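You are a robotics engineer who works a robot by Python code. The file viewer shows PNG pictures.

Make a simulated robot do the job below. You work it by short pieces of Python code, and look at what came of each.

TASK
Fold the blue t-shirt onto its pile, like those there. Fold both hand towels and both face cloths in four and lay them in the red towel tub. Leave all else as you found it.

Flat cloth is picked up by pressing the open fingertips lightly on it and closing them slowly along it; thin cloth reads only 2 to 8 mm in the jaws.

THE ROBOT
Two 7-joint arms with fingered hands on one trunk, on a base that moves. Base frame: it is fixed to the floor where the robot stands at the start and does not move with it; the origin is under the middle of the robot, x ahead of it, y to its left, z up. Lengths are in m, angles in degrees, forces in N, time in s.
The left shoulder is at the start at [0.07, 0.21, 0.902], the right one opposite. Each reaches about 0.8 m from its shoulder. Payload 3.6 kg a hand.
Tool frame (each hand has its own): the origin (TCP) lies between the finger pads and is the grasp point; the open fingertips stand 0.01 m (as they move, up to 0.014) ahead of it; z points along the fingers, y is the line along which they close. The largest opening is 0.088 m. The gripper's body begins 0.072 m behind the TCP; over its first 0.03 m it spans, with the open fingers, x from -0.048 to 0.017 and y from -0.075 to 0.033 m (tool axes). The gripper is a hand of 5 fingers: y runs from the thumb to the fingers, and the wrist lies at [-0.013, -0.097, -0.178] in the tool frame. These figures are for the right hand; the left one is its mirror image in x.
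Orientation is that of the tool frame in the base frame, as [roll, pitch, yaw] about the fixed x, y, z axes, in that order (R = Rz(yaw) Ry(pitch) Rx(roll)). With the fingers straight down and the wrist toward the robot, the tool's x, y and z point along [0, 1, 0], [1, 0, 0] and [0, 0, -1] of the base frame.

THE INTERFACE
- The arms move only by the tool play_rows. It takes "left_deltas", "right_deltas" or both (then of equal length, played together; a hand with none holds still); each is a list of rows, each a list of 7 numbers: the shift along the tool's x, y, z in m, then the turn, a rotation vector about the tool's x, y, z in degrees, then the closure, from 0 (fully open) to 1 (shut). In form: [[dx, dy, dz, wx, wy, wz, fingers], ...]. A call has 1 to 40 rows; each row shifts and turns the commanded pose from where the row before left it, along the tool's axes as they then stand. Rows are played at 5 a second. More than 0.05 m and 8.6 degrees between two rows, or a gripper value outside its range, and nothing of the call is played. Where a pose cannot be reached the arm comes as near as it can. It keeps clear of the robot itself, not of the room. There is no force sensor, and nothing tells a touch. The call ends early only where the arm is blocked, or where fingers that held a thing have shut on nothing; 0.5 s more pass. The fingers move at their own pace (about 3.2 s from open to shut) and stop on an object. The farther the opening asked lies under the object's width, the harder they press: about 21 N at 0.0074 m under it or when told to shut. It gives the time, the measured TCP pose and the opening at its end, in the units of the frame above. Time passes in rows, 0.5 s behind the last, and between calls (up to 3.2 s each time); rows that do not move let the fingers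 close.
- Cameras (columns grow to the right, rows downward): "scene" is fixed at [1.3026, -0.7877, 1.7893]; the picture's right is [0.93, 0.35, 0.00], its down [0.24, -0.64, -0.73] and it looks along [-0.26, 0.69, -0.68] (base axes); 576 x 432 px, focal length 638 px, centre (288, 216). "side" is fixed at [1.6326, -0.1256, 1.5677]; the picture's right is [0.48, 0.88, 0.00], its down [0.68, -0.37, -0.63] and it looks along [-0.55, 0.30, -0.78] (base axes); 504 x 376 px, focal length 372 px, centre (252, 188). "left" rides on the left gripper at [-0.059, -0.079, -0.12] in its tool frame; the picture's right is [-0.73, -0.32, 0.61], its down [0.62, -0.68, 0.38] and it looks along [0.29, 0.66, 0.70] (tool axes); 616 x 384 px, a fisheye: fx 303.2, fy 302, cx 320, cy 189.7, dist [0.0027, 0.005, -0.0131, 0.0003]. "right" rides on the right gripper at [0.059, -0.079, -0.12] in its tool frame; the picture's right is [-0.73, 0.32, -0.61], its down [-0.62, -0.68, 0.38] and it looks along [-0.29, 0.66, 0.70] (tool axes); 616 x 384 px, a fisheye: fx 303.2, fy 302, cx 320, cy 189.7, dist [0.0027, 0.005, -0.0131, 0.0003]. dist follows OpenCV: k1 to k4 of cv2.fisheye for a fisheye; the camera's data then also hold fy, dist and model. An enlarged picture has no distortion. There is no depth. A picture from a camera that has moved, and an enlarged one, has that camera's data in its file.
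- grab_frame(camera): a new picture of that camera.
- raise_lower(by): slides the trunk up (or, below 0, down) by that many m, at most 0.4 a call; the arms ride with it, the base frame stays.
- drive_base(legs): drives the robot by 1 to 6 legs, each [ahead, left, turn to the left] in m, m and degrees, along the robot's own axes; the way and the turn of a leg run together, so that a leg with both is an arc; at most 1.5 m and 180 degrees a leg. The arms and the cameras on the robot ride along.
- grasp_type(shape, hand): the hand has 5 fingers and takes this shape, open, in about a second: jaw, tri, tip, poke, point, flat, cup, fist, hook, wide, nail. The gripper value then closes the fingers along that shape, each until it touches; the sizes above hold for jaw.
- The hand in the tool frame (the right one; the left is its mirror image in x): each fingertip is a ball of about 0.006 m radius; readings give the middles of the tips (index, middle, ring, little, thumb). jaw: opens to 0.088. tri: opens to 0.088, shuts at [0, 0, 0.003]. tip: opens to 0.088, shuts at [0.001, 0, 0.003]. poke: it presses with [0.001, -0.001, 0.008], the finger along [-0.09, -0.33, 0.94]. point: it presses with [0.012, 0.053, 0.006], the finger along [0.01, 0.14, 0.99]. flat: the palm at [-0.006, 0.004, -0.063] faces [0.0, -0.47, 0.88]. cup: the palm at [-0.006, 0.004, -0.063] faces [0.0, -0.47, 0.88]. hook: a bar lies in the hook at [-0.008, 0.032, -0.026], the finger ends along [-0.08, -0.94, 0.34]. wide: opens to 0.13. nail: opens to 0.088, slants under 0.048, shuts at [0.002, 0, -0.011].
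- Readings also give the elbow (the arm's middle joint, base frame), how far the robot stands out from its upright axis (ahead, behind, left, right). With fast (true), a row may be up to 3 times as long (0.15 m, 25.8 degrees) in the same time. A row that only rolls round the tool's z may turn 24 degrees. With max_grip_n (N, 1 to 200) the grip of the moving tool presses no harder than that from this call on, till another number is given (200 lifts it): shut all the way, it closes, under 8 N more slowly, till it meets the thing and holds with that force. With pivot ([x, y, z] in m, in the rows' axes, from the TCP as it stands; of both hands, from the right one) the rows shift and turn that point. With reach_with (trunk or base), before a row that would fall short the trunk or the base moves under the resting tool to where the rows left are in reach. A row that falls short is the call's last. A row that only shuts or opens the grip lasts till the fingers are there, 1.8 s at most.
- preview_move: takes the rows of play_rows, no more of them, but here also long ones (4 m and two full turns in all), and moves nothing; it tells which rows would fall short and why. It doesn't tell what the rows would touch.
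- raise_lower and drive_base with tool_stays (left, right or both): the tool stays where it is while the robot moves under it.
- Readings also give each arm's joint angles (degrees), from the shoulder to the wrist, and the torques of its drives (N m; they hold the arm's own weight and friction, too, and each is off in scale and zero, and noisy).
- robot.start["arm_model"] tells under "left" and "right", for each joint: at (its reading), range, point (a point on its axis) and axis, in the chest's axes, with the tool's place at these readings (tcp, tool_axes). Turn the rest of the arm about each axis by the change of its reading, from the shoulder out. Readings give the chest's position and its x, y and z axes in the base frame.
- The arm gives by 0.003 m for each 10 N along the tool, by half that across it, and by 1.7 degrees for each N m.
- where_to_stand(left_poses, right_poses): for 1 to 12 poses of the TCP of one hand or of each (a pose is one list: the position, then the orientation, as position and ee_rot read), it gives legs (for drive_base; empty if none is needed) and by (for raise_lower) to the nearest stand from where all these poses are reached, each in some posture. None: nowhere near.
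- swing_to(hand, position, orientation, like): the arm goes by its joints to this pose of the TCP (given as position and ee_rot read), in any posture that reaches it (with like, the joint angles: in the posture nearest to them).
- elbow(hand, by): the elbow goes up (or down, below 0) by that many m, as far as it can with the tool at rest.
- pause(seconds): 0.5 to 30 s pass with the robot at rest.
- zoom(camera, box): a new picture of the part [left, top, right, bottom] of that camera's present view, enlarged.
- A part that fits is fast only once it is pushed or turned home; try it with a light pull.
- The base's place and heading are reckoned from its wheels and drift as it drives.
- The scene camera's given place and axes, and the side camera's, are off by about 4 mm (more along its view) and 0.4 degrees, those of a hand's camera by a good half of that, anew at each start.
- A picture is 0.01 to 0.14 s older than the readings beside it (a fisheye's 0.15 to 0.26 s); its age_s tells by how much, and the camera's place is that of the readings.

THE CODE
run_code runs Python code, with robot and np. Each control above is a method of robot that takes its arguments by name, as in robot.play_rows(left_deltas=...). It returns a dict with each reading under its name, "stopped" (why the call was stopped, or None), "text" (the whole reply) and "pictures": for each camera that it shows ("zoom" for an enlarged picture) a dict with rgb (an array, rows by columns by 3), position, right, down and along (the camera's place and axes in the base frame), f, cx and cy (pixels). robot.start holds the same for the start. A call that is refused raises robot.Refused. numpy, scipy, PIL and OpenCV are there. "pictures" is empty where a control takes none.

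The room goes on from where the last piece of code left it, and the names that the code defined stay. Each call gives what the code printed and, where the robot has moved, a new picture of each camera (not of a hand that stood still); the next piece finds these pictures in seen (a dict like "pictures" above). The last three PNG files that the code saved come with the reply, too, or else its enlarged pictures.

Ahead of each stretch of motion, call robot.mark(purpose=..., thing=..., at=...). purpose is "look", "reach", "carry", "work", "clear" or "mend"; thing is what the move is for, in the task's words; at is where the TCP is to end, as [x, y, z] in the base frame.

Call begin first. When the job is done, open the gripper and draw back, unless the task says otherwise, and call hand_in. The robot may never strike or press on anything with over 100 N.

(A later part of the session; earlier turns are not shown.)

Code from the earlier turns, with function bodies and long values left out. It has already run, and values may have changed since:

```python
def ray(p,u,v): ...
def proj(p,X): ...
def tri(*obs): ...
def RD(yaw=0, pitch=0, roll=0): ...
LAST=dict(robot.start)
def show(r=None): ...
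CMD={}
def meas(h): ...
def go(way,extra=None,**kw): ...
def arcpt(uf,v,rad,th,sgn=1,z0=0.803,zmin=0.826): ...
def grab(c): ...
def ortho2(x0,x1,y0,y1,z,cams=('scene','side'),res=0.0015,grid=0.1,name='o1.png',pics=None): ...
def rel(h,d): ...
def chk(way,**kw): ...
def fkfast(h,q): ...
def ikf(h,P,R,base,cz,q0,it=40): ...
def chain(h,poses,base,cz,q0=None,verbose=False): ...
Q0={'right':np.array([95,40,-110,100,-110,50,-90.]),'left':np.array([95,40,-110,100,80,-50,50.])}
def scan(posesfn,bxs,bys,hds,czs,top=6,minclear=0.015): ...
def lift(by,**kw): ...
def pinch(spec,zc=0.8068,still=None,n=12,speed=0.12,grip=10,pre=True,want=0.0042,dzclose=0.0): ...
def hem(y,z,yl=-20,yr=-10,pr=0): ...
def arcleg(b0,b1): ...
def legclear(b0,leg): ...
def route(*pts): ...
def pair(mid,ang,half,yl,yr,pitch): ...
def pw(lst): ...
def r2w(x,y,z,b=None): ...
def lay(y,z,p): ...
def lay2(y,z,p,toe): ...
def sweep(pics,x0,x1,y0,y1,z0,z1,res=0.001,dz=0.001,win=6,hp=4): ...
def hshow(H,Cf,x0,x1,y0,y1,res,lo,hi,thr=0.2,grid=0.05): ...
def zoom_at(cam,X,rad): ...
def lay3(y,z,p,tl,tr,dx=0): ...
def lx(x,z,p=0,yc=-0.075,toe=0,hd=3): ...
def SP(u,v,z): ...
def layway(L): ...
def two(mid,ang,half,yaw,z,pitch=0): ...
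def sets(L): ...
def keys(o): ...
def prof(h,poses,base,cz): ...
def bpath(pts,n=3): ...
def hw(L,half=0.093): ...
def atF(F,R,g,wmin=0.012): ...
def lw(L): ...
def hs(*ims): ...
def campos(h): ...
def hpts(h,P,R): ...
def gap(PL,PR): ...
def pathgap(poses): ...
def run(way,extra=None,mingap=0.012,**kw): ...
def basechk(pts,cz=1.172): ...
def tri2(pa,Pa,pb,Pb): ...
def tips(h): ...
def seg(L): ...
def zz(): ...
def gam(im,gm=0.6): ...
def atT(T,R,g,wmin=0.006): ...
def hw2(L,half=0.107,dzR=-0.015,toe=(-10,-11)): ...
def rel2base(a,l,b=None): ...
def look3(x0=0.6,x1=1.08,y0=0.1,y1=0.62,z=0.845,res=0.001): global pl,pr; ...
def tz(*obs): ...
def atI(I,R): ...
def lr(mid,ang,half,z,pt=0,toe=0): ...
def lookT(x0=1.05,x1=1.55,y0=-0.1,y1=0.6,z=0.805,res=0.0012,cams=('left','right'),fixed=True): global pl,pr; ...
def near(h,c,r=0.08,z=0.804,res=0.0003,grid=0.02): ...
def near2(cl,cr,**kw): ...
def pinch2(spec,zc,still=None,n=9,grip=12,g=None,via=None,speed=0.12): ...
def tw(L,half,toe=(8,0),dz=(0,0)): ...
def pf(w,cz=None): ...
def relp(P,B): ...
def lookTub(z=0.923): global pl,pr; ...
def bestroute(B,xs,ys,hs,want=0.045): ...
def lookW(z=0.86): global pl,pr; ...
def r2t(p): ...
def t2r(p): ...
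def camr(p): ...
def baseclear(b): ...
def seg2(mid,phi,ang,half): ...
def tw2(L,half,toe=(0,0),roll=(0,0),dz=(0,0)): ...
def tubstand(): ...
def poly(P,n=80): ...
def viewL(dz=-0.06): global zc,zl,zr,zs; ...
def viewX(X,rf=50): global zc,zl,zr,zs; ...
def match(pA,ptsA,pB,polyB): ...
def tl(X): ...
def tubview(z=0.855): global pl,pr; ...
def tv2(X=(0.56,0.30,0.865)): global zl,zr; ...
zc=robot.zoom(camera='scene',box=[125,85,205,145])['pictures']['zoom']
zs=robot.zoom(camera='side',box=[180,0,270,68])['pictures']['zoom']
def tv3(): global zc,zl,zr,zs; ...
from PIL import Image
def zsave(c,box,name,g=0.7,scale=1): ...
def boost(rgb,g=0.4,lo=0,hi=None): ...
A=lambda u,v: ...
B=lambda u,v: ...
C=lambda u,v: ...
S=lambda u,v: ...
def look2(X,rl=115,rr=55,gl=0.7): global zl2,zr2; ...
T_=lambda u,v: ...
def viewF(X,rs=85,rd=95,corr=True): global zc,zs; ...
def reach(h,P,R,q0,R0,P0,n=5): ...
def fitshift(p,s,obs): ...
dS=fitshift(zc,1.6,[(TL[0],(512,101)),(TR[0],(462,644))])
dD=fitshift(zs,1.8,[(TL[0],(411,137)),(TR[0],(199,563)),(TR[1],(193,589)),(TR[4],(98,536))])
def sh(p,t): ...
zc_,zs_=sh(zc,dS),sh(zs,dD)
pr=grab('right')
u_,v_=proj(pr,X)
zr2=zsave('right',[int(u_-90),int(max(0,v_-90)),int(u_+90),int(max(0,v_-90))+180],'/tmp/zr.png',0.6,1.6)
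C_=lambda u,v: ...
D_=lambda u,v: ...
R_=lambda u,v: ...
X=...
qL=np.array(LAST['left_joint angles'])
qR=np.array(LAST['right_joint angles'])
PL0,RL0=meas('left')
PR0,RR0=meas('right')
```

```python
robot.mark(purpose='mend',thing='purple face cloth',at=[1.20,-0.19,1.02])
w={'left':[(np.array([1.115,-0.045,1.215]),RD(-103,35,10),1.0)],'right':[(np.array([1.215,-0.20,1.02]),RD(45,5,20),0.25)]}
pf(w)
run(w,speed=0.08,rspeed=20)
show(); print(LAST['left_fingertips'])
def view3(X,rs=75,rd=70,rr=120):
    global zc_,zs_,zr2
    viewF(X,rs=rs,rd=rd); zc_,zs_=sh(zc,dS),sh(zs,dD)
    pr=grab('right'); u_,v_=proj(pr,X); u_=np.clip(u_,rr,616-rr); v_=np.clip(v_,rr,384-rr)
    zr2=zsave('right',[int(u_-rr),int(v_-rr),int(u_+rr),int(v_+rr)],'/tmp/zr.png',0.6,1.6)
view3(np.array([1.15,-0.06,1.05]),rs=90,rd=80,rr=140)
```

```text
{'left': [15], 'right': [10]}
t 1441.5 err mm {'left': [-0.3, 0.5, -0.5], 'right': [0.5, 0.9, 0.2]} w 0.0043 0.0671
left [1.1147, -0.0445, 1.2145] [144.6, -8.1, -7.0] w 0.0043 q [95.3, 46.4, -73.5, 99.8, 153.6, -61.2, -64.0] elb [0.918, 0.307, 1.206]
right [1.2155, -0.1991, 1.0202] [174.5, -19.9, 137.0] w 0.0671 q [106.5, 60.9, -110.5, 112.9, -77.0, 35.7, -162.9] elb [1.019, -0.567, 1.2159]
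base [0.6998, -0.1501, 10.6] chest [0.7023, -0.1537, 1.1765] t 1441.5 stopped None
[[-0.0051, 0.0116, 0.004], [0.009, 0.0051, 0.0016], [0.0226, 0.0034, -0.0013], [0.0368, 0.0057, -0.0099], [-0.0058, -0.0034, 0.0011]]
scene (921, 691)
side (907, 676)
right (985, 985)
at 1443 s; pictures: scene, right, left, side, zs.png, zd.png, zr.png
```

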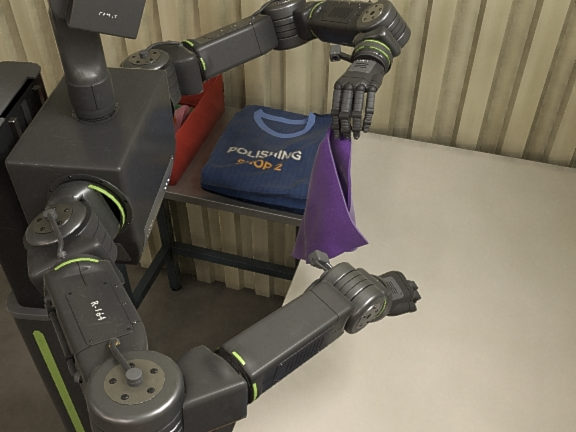

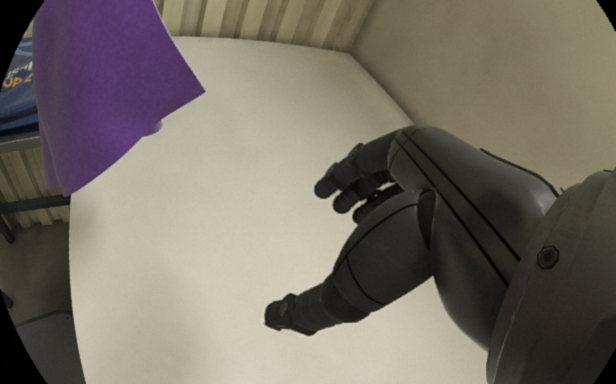

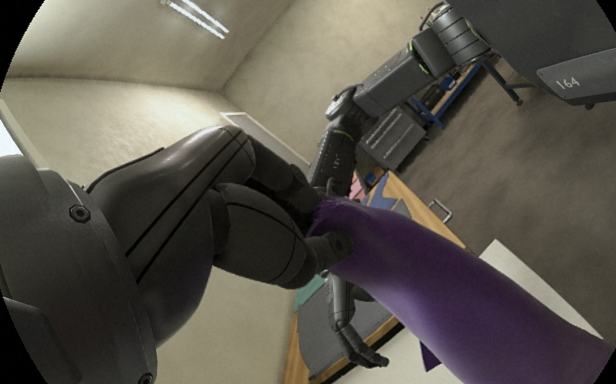

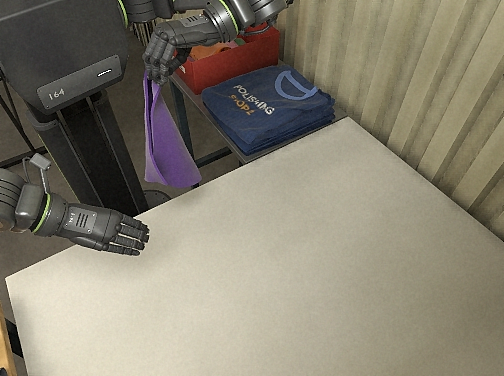

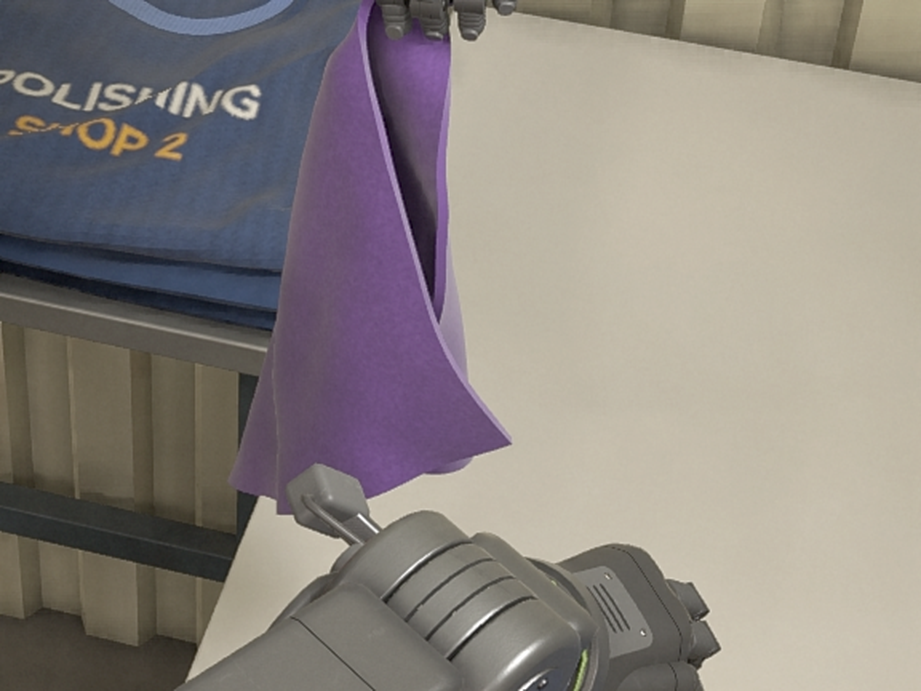

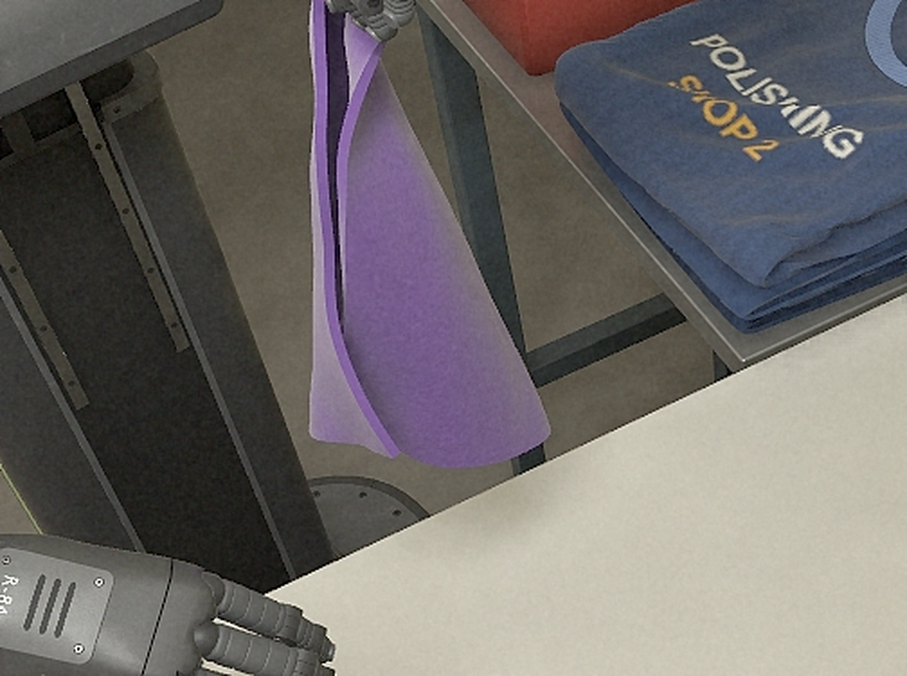

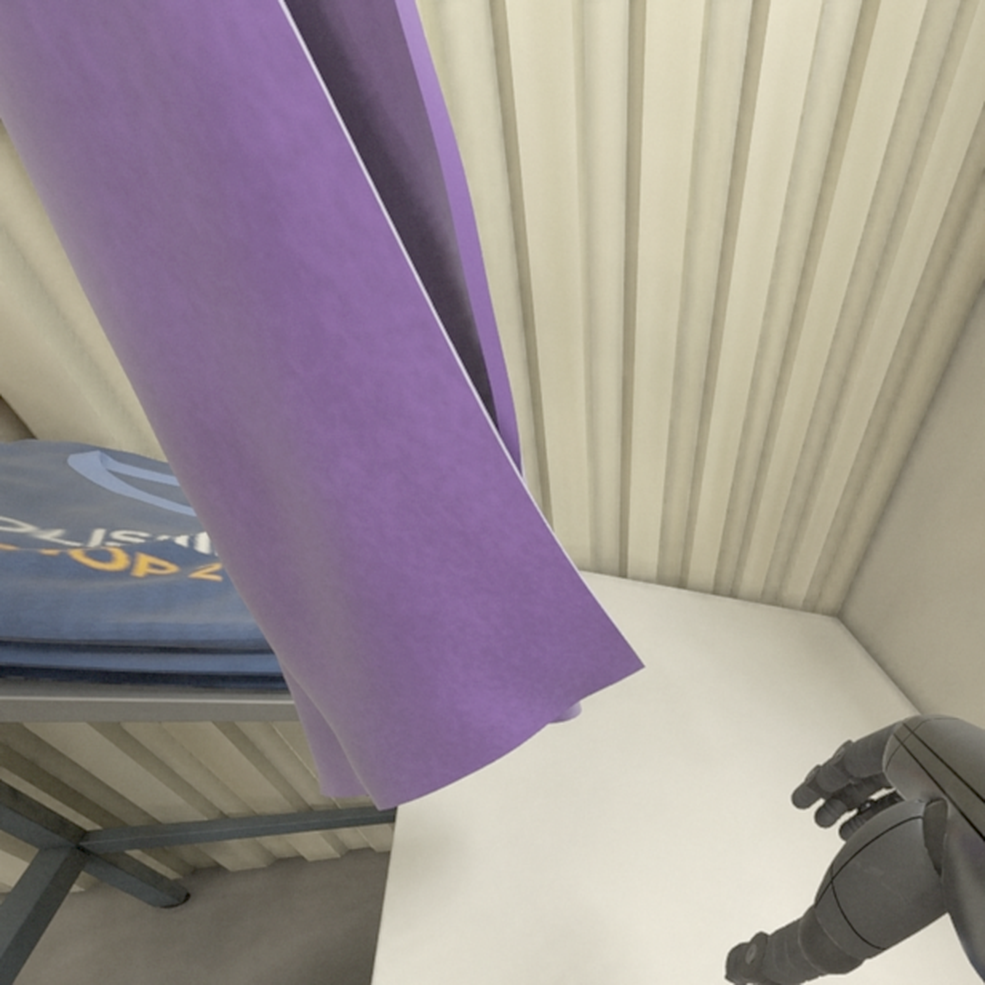

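```python
view3(np.array([1.16,-0.085,1.02]),rs=45,rd=40,rr=90)
```

```text
scene (921, 691)
side (907, 676)
right (985, 985)
at 1443 s; pictures: zs.png, zd.png, zr.png
```

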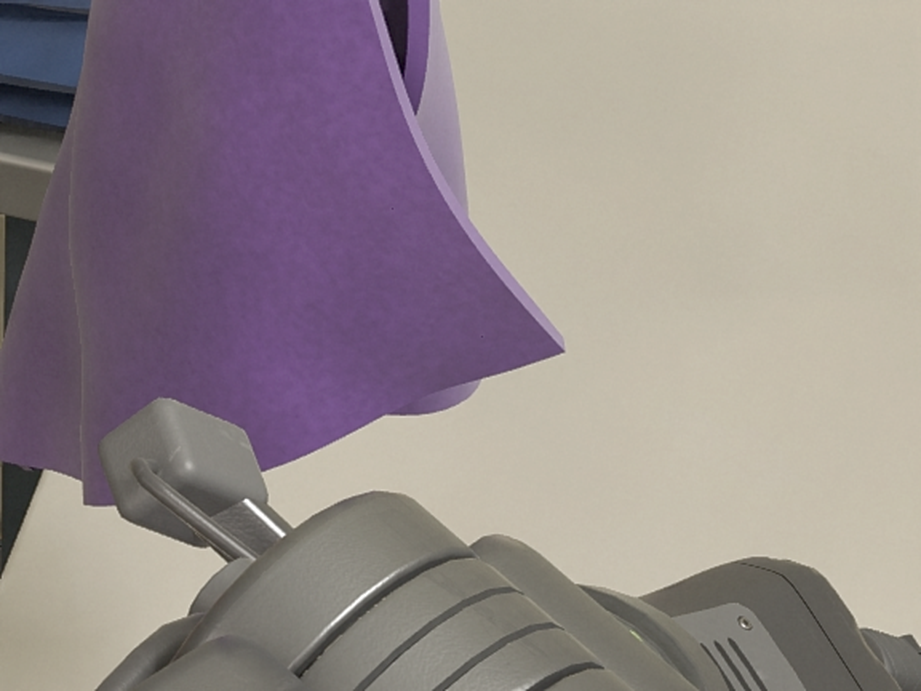

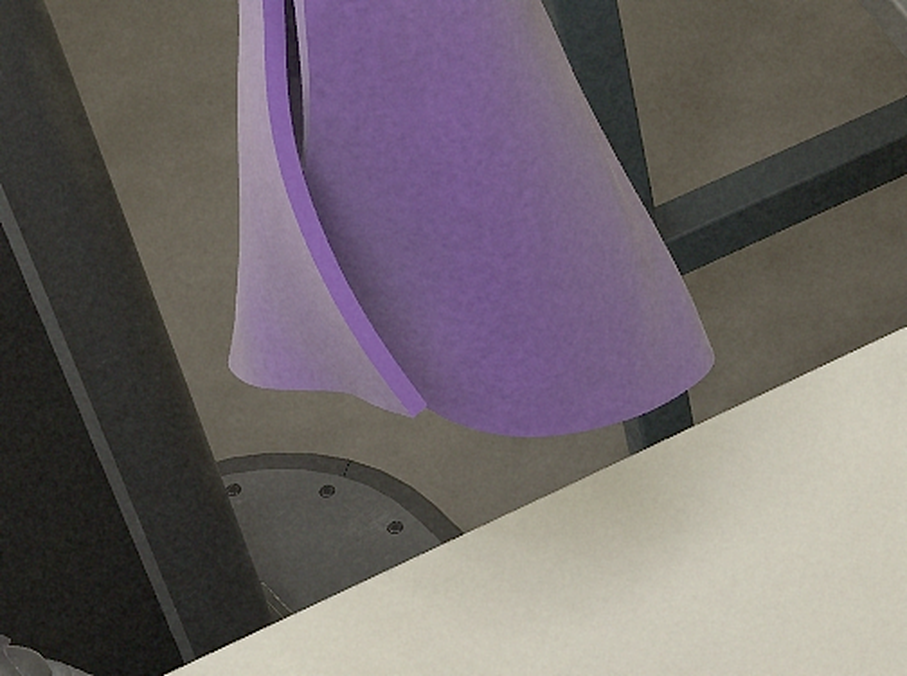

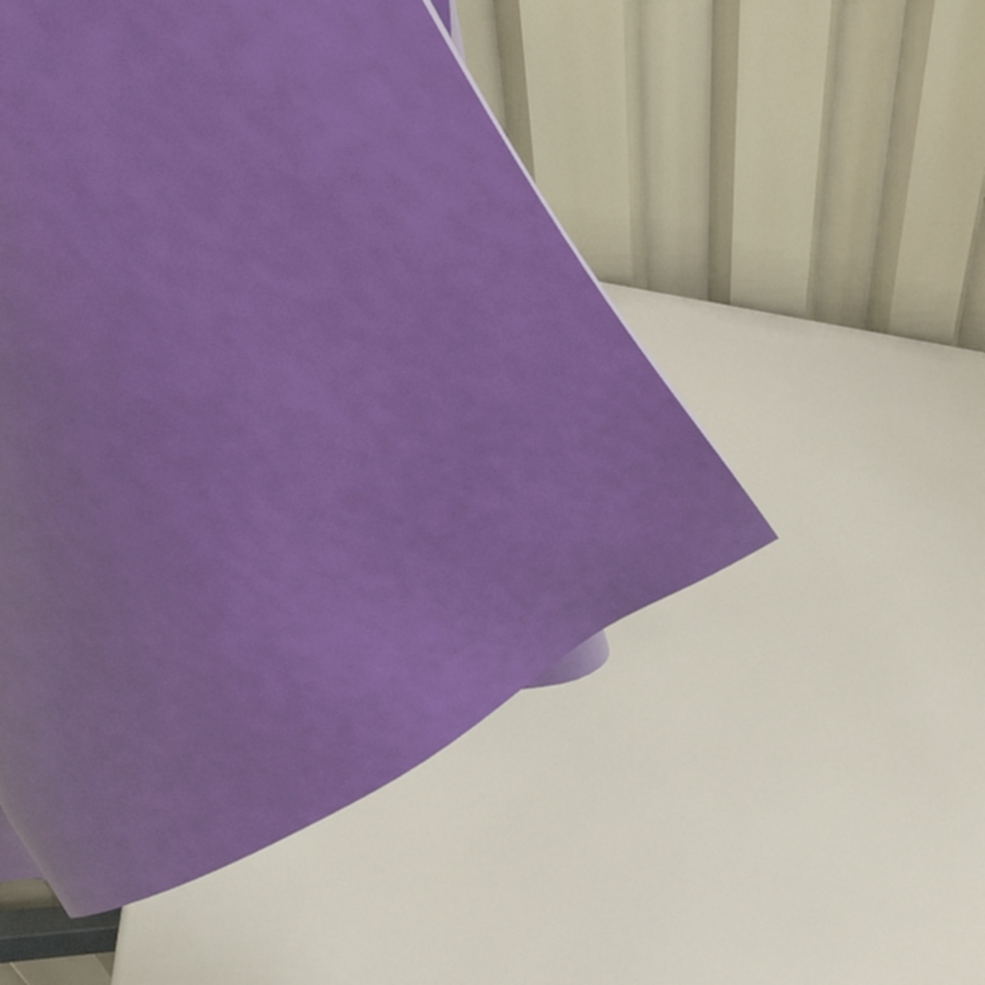

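```python
for n,obs in {'c2 cs':[C_(565,351),D_(416,417)],'c2 rs':[R_(778,538),D_(416,417)],'c2 all':[C_(565,351),R_(778,538),D_(416,417)]}.items():
    X,e=tri(*obs); print(n,np.round(X,3),e)
print('up edge'); match(zr2,[(u/1.6,v/1.6) for u,v in [(720,458),(660,378),(598,285),(535,185),(470,80)]],zs_,[(u/1.8,v/1.8) for u,v in [(416,417),(375,365),(335,305),(300,235),(278,165),(267,90),(265,0)]])
print('low edge'); match(zr2,[(u/1.6,v/1.6) for u,v in [(720,569),(660,598),(603,628),(560,658),(520,690),(430,762),(330,818)]],zs_,[(u/1.8,v/1.8) for u,v in [(416,417),(385,409),(350,394),(310,390),(270,388),(240,381),(229,366)]])
print('inner low edge'); match(zr2,[(u/1.6,v/1.6) for u,v in [(525,689),(560,684),(590,673),(608,655)]],zs_,[(u/1.8,v/1.8) for u,v in [(428,407),(460,425),(500,436),(550,436),(610,424),(670,399),(713,362)]])
```

```text
c2 cs [ 1.177 -0.097  1.038] [0.0006, 0.0006]
c2 rs [ 1.18  -0.097  1.042] [0.0009, 0.0009]
c2 all [ 1.178 -0.098  1.041] [0.0023, 0.002, 0.0013]
up edge
(450.0, 286.25) [ 1.169 -0.103  1.059] [0.0, 0.0] [199. 189.]
(412.5, 236.25) [ 1.161 -0.104  1.071] [0.0001, 0.0001] [181. 158.]
(373.75, 178.125) [ 1.154 -0.105  1.082] [0.0002, 0.0002] [166. 128.]
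(334.375, 115.625) [ 1.148 -0.104  1.092] [0.0, 0.0] [157. 101.]
(293.75, 50.0) [ 1.143 -0.102  1.1  ] [0.0, 0.0] [152.  76.]
low edge
(450.0, 355.625) [ 1.164 -0.129  1.058] [0.0, 0.0] [133. 212.]
(412.5, 373.75) [ 1.157 -0.128  1.053] [0.0001, 0.0001] [131. 208.]
(376.875, 392.5) [ 1.15  -0.127  1.047] [0.0, 0.0] [129. 206.]
(350.0, 411.25) [ 1.145 -0.126  1.041] [0.0001, 0.0001] [129. 206.]
(325.0, 431.25) [ 1.14  -0.125  1.034] [0.0001, 0.0001] [130. 207.]
(268.75, 476.25) [ 1.127 -0.123  1.019] [0.0001, 0.0001] [132. 210.]
(206.25, 511.25) [ 1.114 -0.121  1.006] [0.0, 0.0] [130. 207.]
inner low edge
(328.125, 430.625) [ 1.141 -0.04   0.961] [0.0, 0.0] [341. 235.]
(350.0, 427.5) [ 1.146 -0.085  1.001] [0.0, 0.0] [242. 228.]
(368.75, 420.625) [ 1.151 -0.084  1.003] [0.0, 0.0] [248. 232.]
(380.0, 409.375) [ 1.154 -0.086  1.009] [0.0, 0.0] [244. 230.]
at 1443 s; pictures: none, as the robot has not moved
```

```python
RG=RD(68,4,10); g=0.45
def atI(I,R,g): return np.array(I)-R@np.array([0.005,0.088*(1-g)/2+0.006,0.003])
P1=atI((1.222,-0.088,1.036),RD(58,4,12),0.4); P2=atI((1.195,-0.076,1.038),RD(64,4,10),g); P3=atI((1.158,-0.082,1.038),RG,g)
w={'right':[(P1,RD(58,4,12),0.4),(P2,RD(64,4,10),g),(P3,RG,g)]}
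print(P1,P2,P3); pf(w); ok,rows,poses=chk(w,speed=0.07); print(ok,pathgap(poses))
```

```text
[ 1.2095 -0.1184  1.0356] [ 1.1866 -0.1056  1.038 ] [ 1.1517 -0.1121  1.038 ]
{'right': [8, 6, 6]}
True [0.18, 0.168, 0.153, 0.141, 0.129, 0.119, 0.11, 0.104, 0.099, 0.101, 0.104, 0.105, 0.106]
at 1443 s; pictures: scene, side
```

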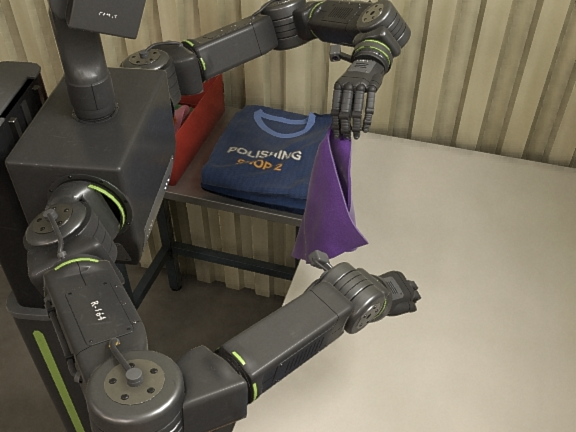

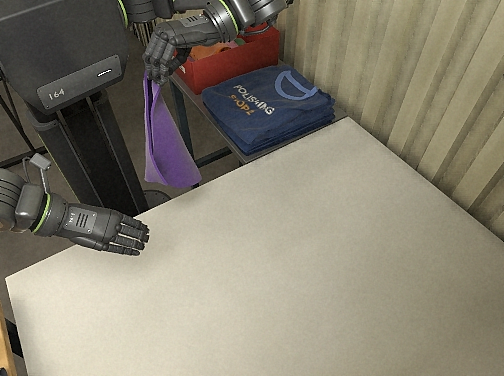

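```python
robot.mark(purpose='mend',thing='purple face cloth',at=[float(x) for x in P3])
run(w,speed=0.07)
show(); print(tips('right'))
view3(np.array([1.16,-0.10,1.045]),rs=45,rd=40,rr=110)
```

```text
t 1445.8 err mm {'right': [-0.2, 0.7, 0.4]} w 0.0043 0.0488
left [1.1151, -0.0444, 1.215] [144.6, -8.1, -7.0] w 0.0043 q [95.3, 46.3, -73.6, 99.6, 153.6, -61.2, -64.0] elb [0.918, 0.307, 1.207]
right [1.1515, -0.1114, 1.0384] [175.8, -9.9, 158.6] w 0.0488 q [108.5, 46.5, -106.6, 117.2, -79.1, 39.5, -166.8] elb [1.062, -0.507, 1.242]
base [0.6998, -0.1501, 10.6] chest [0.7022, -0.1534, 1.1765] t 1445.8 stopped None
[[ 1.1583 -0.0815  1.0376]
 [ 1.1713 -0.0867  1.0363]
 [ 1.1847 -0.0915  1.0365]
 [ 1.1979 -0.0962  1.0441]
 [ 1.1393 -0.1399  1.0336]]
scene (921, 691)
side (907, 676)
right (985, 985)
at 1446 s; pictures: scene, right, side, zs.png, zd.png, zr.png
```

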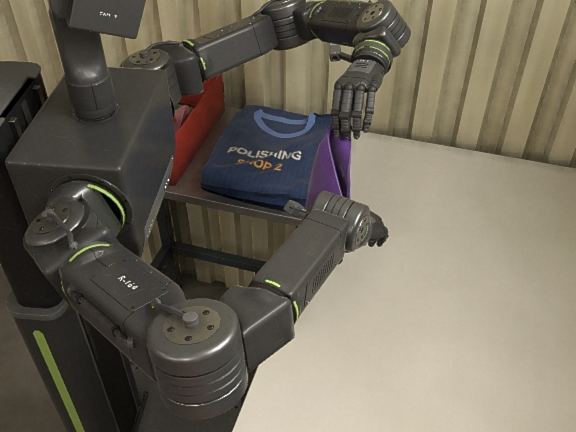

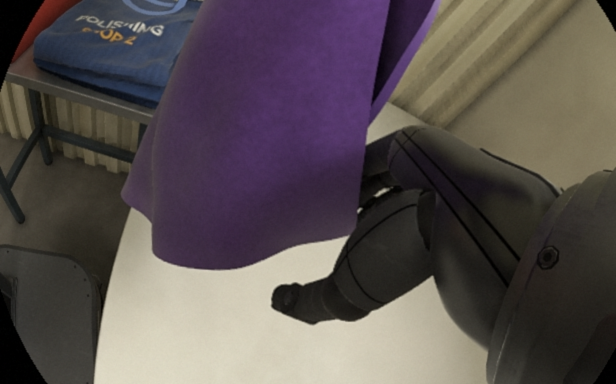

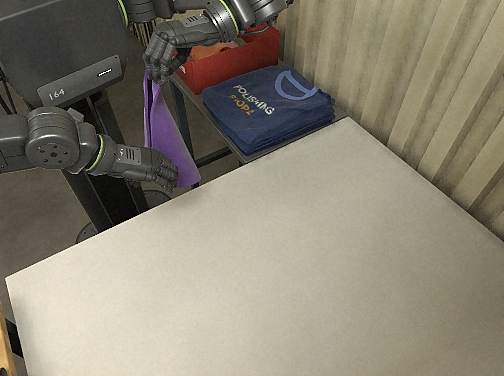

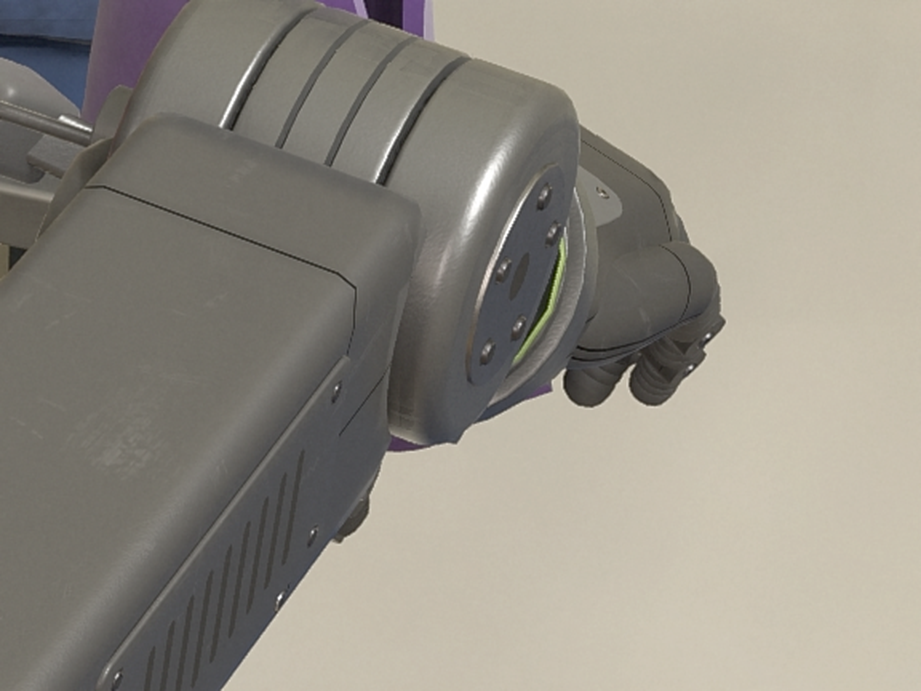

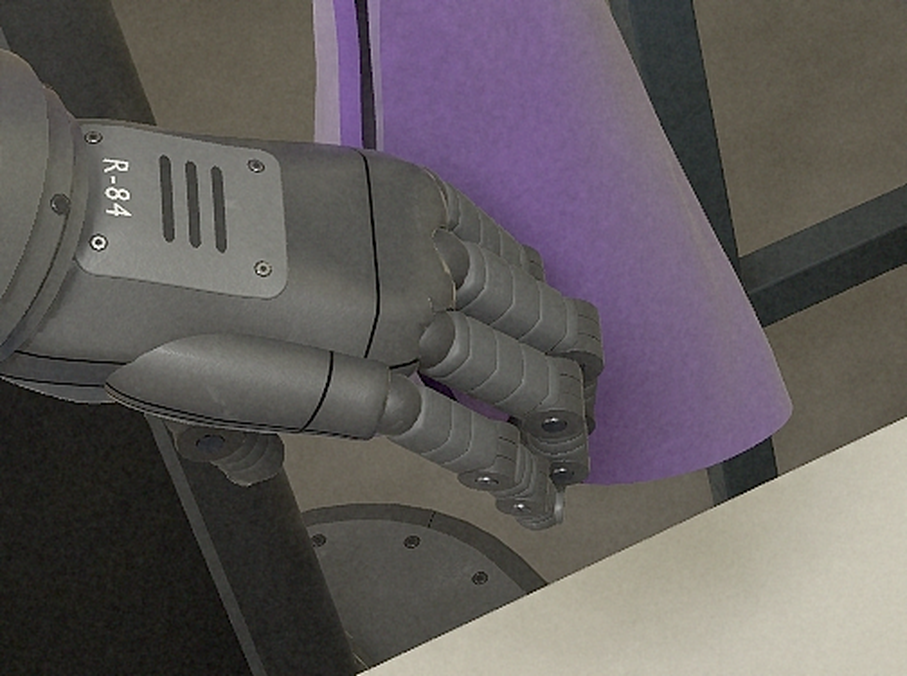

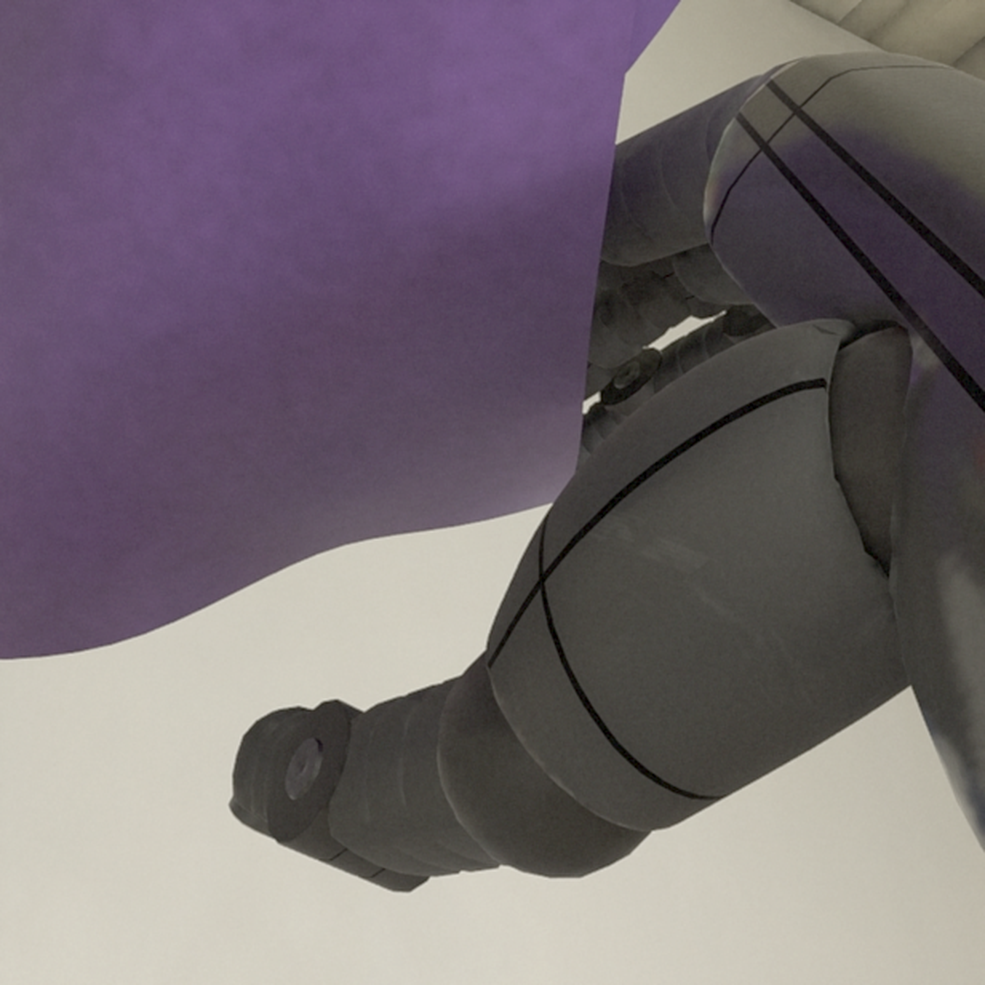

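```python
P,R=meas('right')
from PIL import ImageDraw
I=Image.open('/tmp/zr.png'); d=ImageDraw.Draw(I)
for y in (-0.01,0,0.01,0.02):
    u=np.array(proj(zr2,P+R@np.array([0.002,y,0.003])))*1.6; d.ellipse([u[0]-5,u[1]-5,u[0]+5,u[1]+5],outline='yellow'); d.text((u[0]+8,u[1]),str(y),fill='yellow')
u=np.array(proj(zr2,np.array([1.179,-0.097,1.041])))*1.6; d.ellipse([u[0]-5,u[1]-5,u[0]+5,u[1]+5],outline='red')
I.save('/tmp/a.png')
def onplane(p,u,v,P0,n):
    o,dd=ray(p,u,v); return o+dd*((P0-o)@n)/(dd@n)
n=np.array([-np.sin(np.radians(12)),np.cos(np.radians(12)),0])
for uv in [(552,503),(450,527),(345,545),(250,585),(578,465),(600,260),(625,75)]:
    X=onplane(zr2,uv[0]/1.6,uv[1]/1.6,np.array([1.179,-0.098,1.041]),n); print(uv,np.round(X,3),np.round(R.T@(X-P),3))
```

```text
(552, 503) [ 1.177 -0.098  1.037] [-0.019  0.022 -0.   ]
(450, 527) [ 1.165 -0.101  1.028] [-0.01   0.014  0.009]
(345, 545) [ 1.151 -0.104  1.022] [0.    0.006 0.017]
(250, 585) [ 1.143 -0.106  1.008] [ 0.005 -0.     0.032]
(578, 465) [ 1.173 -0.099  1.049] [-0.014  0.02  -0.012]
(600, 260) [ 1.144 -0.105  1.092] [ 0.018  0.007 -0.051]
(625, 75) [ 1.13  -0.108  1.114] [ 0.034  0.    -0.071]
at 1446 s; pictures: a.png
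```

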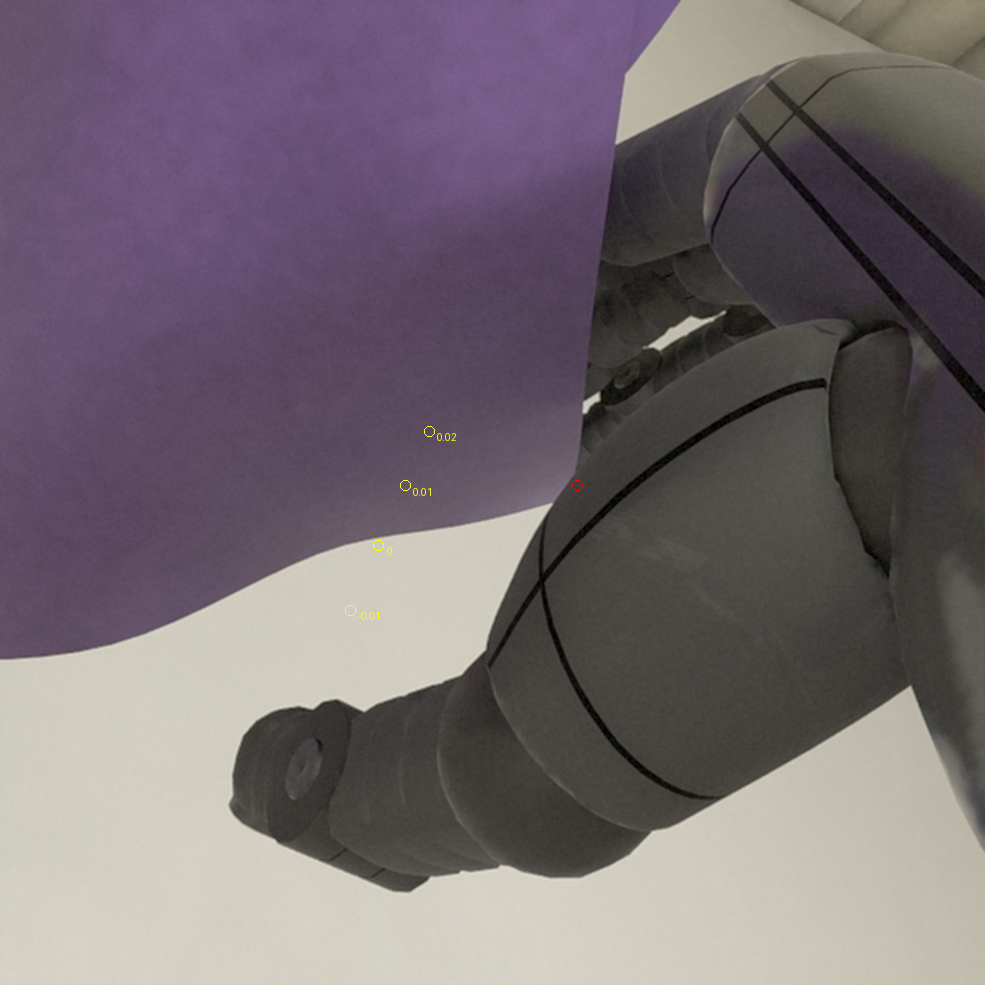

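```python
Pc=CMD['right'][0]+RG@np.array([0.006,0.005,0])+[0,0,0.006]
go({'right':[(Pc,RG,1.0)]},n=11,ease=False,extra={'max_grip_n':10})
show(); print(LAST['right_fingertips'],LAST['left_fingertips'])
view3(np.array([1.16,-0.10,1.045]),rs=45,rd=40,rr=110)
```

```text
t 1450.3 err mm {'right': [0.4, 0.5, -0.3]} w 0.0043 0.0094
left [1.115, -0.0442, 1.215] [144.6, -8.1, -7.0] w 0.0043 q [95.4, 46.3, -73.6, 99.7, 153.6, -61.2, -64.0] elb [0.918, 0.307, 1.207]
right [1.1485, -0.1048, 1.0451] [175.8, -9.9, 158.6] w 0.0094 q [109.2, 45.5, -106.0, 117.1, -79.1, 40.0, -165.3] elb [1.064, -0.502, 1.246]
base [0.6998, -0.1501, 10.6] chest [0.7022, -0.1532, 1.1765] t 1450.3 stopped None
[[0.0061, 0.0102, 0.0029], [-0.0088, 0.0094, 0.0024], [-0.0231, 0.0055, 0.0004], [-0.0361, 0.0073, -0.0108], [0.0012, -0.0032, -0.0005]] [[-0.0051, 0.0116, 0.004], [0.009, 0.0051, 0.0016], [0.0226, 0.0034, -0.0013], [0.0368, 0.0057, -0.0099], [-0.0058, -0.0034, 0.0011]]
scene (921, 691)
side (907, 676)
right (985, 985)
at 1450 s; pictures: scene, right, side, zs.png, zd.png, zr.png
```

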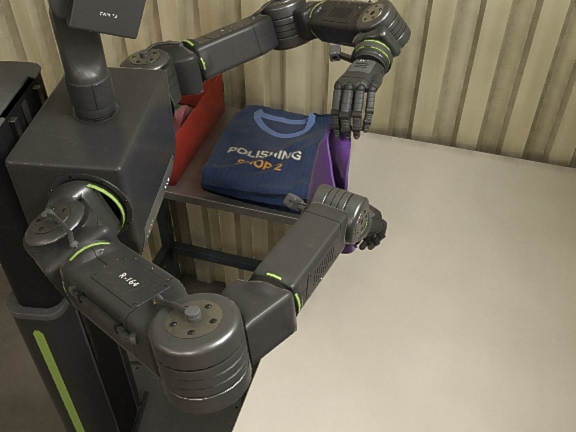

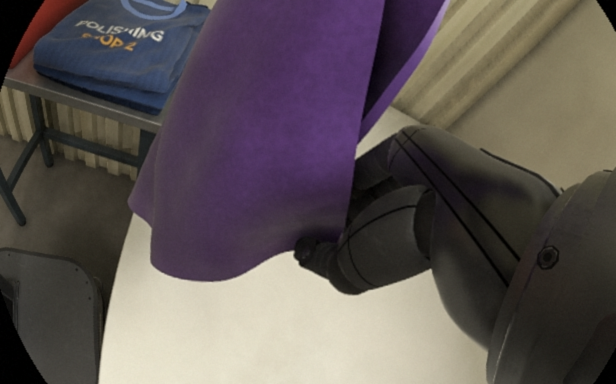

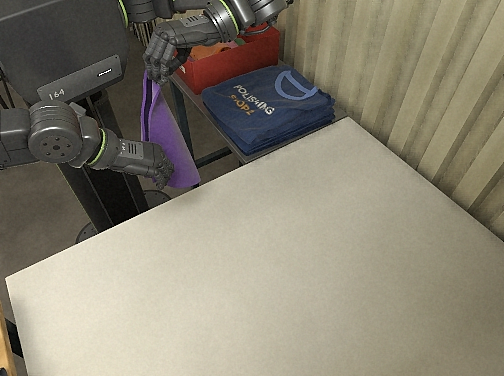

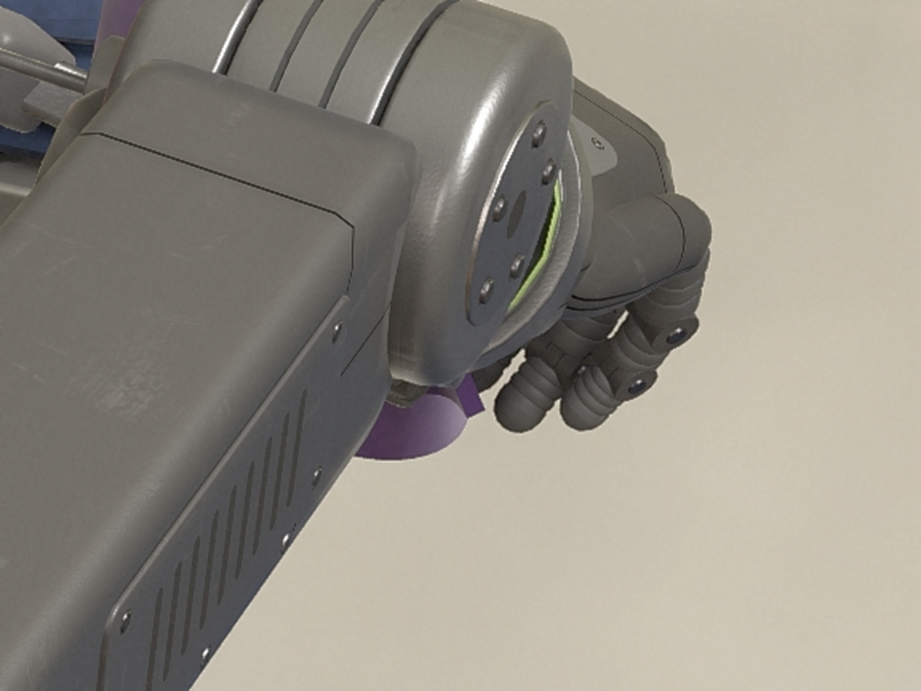

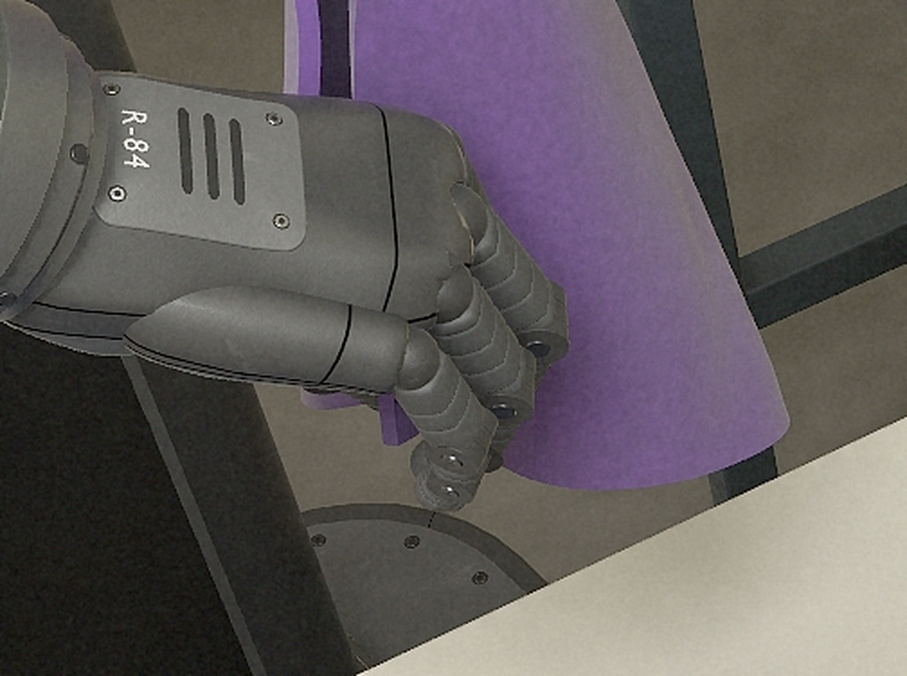

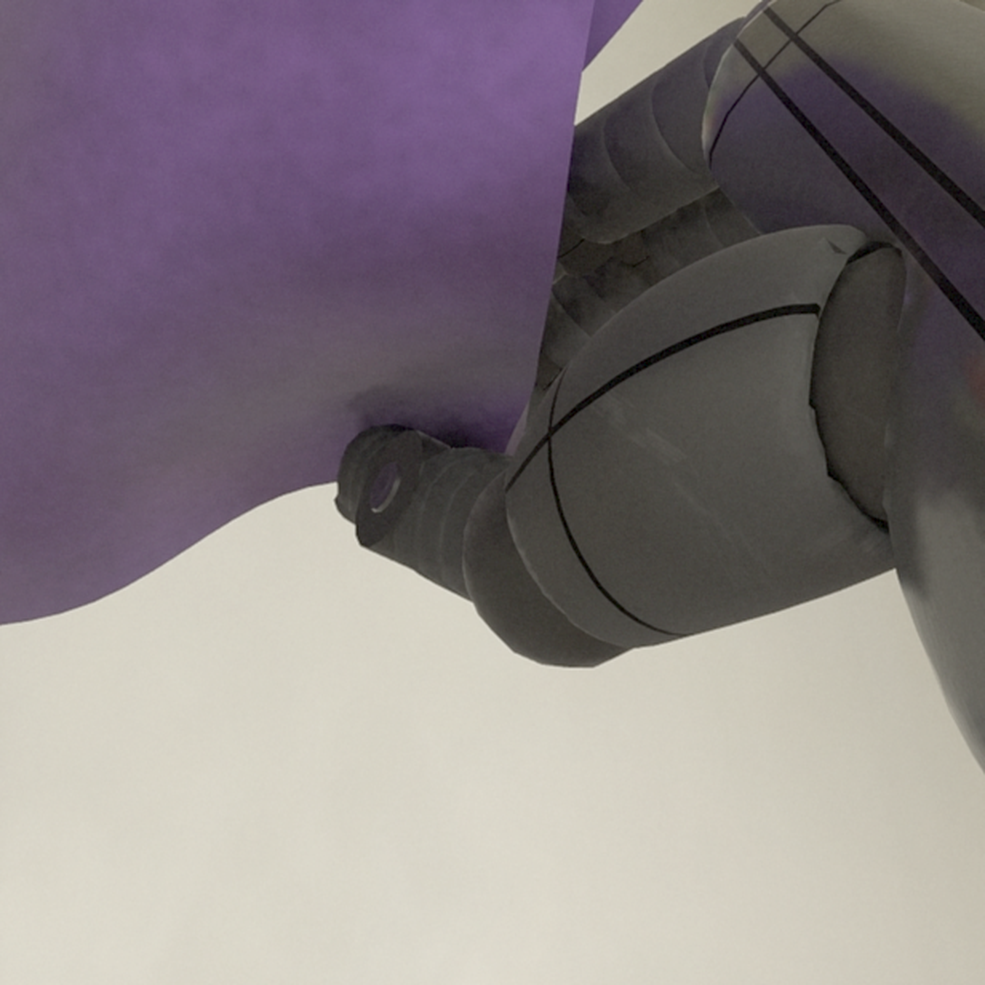

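```python
def mg(h,P,R,cz=cz,b=b):
    best=-999
    for q0 in (Q0[h],LAST[h+'_joint angles']):
        err,q,m,el=ikf(h,np.array(P),R,b,cz,np.array(q0,float),it=70); best=max(best,m)
    return round(best)
for cz_ in (1.177,1.08):
    print('cz',cz_)
    for P in [(1.16,0.05,0.81),(1.16,-0.05,0.81),(1.16,-0.18,0.81),(1.16,-0.28,0.81),(1.25,-0.10,0.81)]:
        print(P,[(yaw,[mg('left',P,RD(yaw,pt),cz_) for pt in (-8,0,10)]) for yaw in (-90,-75,-60,-45)])
```

```text
cz 1.177
(1.16, 0.05, 0.81) [(-90, [31, 30, 26]), (-75, [36, 39, 39]), (-60, [40, 47, 48]), (-45, [41, 41, 40])]
(1.16, -0.05, 0.81) [(-90, [34, 36, 35]), (-75, [39, 44, 49]), (-60, [40, 45, 45]), (-45, [38, 41, 38])]
(1.16, -0.18, 0.81) [(-90, [28, 33, 37]), (-75, [31, 35, 40]), (-60, [31, 36, 41]), (-45, [31, 36, 41])]
(1.16, -0.28, 0.81) [(-90, [11, 16, 20]), (-75, [14, 19, 24]), (-60, [15, 20, 25]), (-45, [14, 19, 24])]
(1.25, -0.1, 0.81) [(-90, [25, 26, 24]), (-75, [31, 35, 39]), (-60, [33, 38, 43]), (-45, [35, 40, 44])]
cz 1.08
(1.16, 0.05, 0.81) [(-90, [26, 26, 24]), (-75, [31, 34, 36]), (-60, [34, 39, 38]), (-45, [35, 33, 30])]
(1.16, -0.05, 0.81) [(-90, [31, 32, 32]), (-75, [35, 40, 43]), (-60, [37, 37, 35]), (-45, [35, 32, 28])]
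(1.16, -0.18, 0.81) [(-90, [30, 35, 40]), (-75, [32, 37, 43]), (-60, [33, 38, 40]), (-45, [32, 35, 35])]
(1.16, -0.28, 0.81) [(-90, [13, 18, 24]), (-75, [15, 21, 26]), (-60, [16, 21, 26]), (-45, [15, 19, 24])]
(1.25, -0.1, 0.81) [(-90, [23, 24, 24]), (-75, [30, 34, 38]), (-60, [34, 41, 47]), (-45, [36, 42, 47])]
at 1450 s; pictures: none, as the robot has not moved
```

```python
w={'left':[],'right':[]}
for mid,phi,ang,half,RL_,RR_ in [((1.16,-0.075,1.125),-45,22,0.095,RD(-72,28,8),RD(52,5,2)),((1.21,-0.06,1.12),-20,14,0.097,RD(-35,20,3),RD(32,8,-6)),((1.27,-0.04,1.11),0,8,0.099,RD(-4,12,0),RD(22,12,-10))]:
    l,r=seg2(mid,phi,ang,half); w['left'].append((l,RL_,1.0)); w['right'].append((r,RR_,1.0))
pf(w); ok,rows,poses=chk(w,speed=0.09,rspeed=26); print(ok,pathgap(poses)); print([round(float(np.linalg.norm(a[0]-c[0])),3) for a,c in zip(poses['left'],poses['right'])])
```

```text
{'left': [29, 25, 27], 'right': [23, 25, 22]}
True [0.097, 0.102, 0.109, 0.113, 0.116, 0.12, 0.122, 0.124, 0.126, 0.128, 0.131, 0.133, 0.135, 0.134, 0.133, 0.12, 0.106, 0.092, 0.077, 0.067, 0.062]
[0.183, 0.184, 0.186, 0.187, 0.188, 0.189, 0.19, 0.191, 0.191, 0.191, 0.192, 0.192, 0.193, 0.194, 0.195, 0.196, 0.196, 0.197, 0.197, 0.198, 0.198]
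at 1450 s; pictures: scene, side
```

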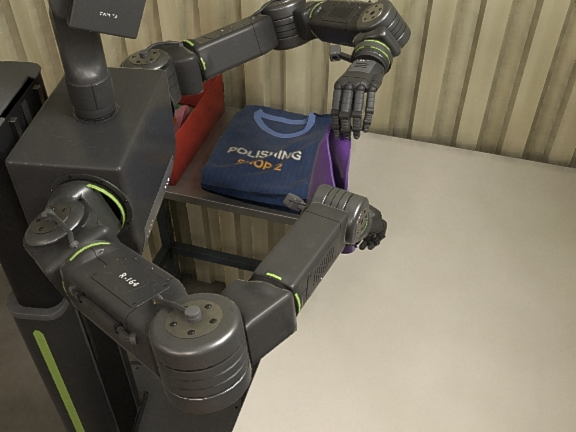

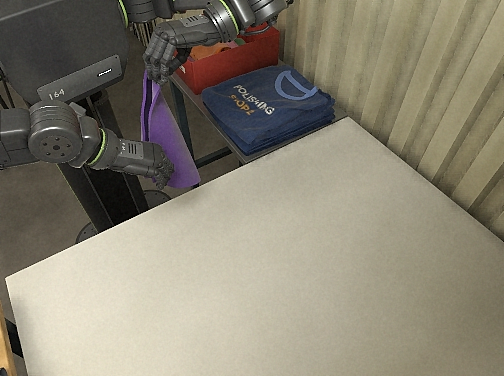

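```python
w={'left':[],'right':[]}
for mid,phi,ang,half,RL_,RR_ in [((1.16,-0.075,1.12),-45,22,0.094,RD(-72,28,8),RD(52,5,2)),((1.22,-0.06,1.105),-20,14,0.095,RD(-35,20,3),RD(32,8,-6)),((1.29,-0.035,1.085),0,8,0.096,RD(-4,12,0),RD(22,12,-10))]:
    l,r=seg2(mid,phi,ang,half); w['left'].append((l,RL_,1.0)); w['right'].append((r,RR_,1.0))
robot.mark(purpose='mend',thing='purple face cloth',at=[1.28,0.06,1.085])
run(w,speed=0.09,rspeed=26)
show(); print(LAST['right_fingertips'],LAST['left_fingertips'])
viewF(np.array([1.29,-0.035,0.98]),rs=110,rd=100)
```

```text
t 1456.0 err mm {'left': [-0.0, 0.6, -0.2], 'right': [0.0, 1.2, -0.3]} w 0.0043 0.0062
left [1.2766, 0.0607, 1.0848] [167.9, 0.1, 86.4] w 0.0043 q [111.6, 40.0, -106.8, 103.0, 63.2, -53.4, 62.1] elb [0.931, 0.282, 1.263]
right [1.3034, -0.1289, 1.0847] [167.9, 10.0, 110.2] w 0.0062 q [117.4, 31.0, -113.1, 104.2, -120.4, 62.7, -109.2] elb [1.078, -0.434, 1.294]
base [0.6998, -0.1501, 10.6] chest [0.7026, -0.153, 1.1773] t 1456.0 stopped None
[[0.005, 0.0092, 0.0034], [-0.0104, 0.0089, 0.0022], [-0.0227, 0.0041, 0.0001], [-0.0358, 0.006, -0.0104], [-0.001, -0.004, 0.0014]] [[-0.0052, 0.0109, 0.0036], [0.0087, 0.0068, 0.0032], [0.0226, 0.0034, -0.0013], [0.0368, 0.0057, -0.0099], [-0.0018, -0.0026, 0.0008]]
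scene (921, 691)
side (907, 676)
at 1457 s; pictures: scene, right, left, side, zs.png, zd.png
```

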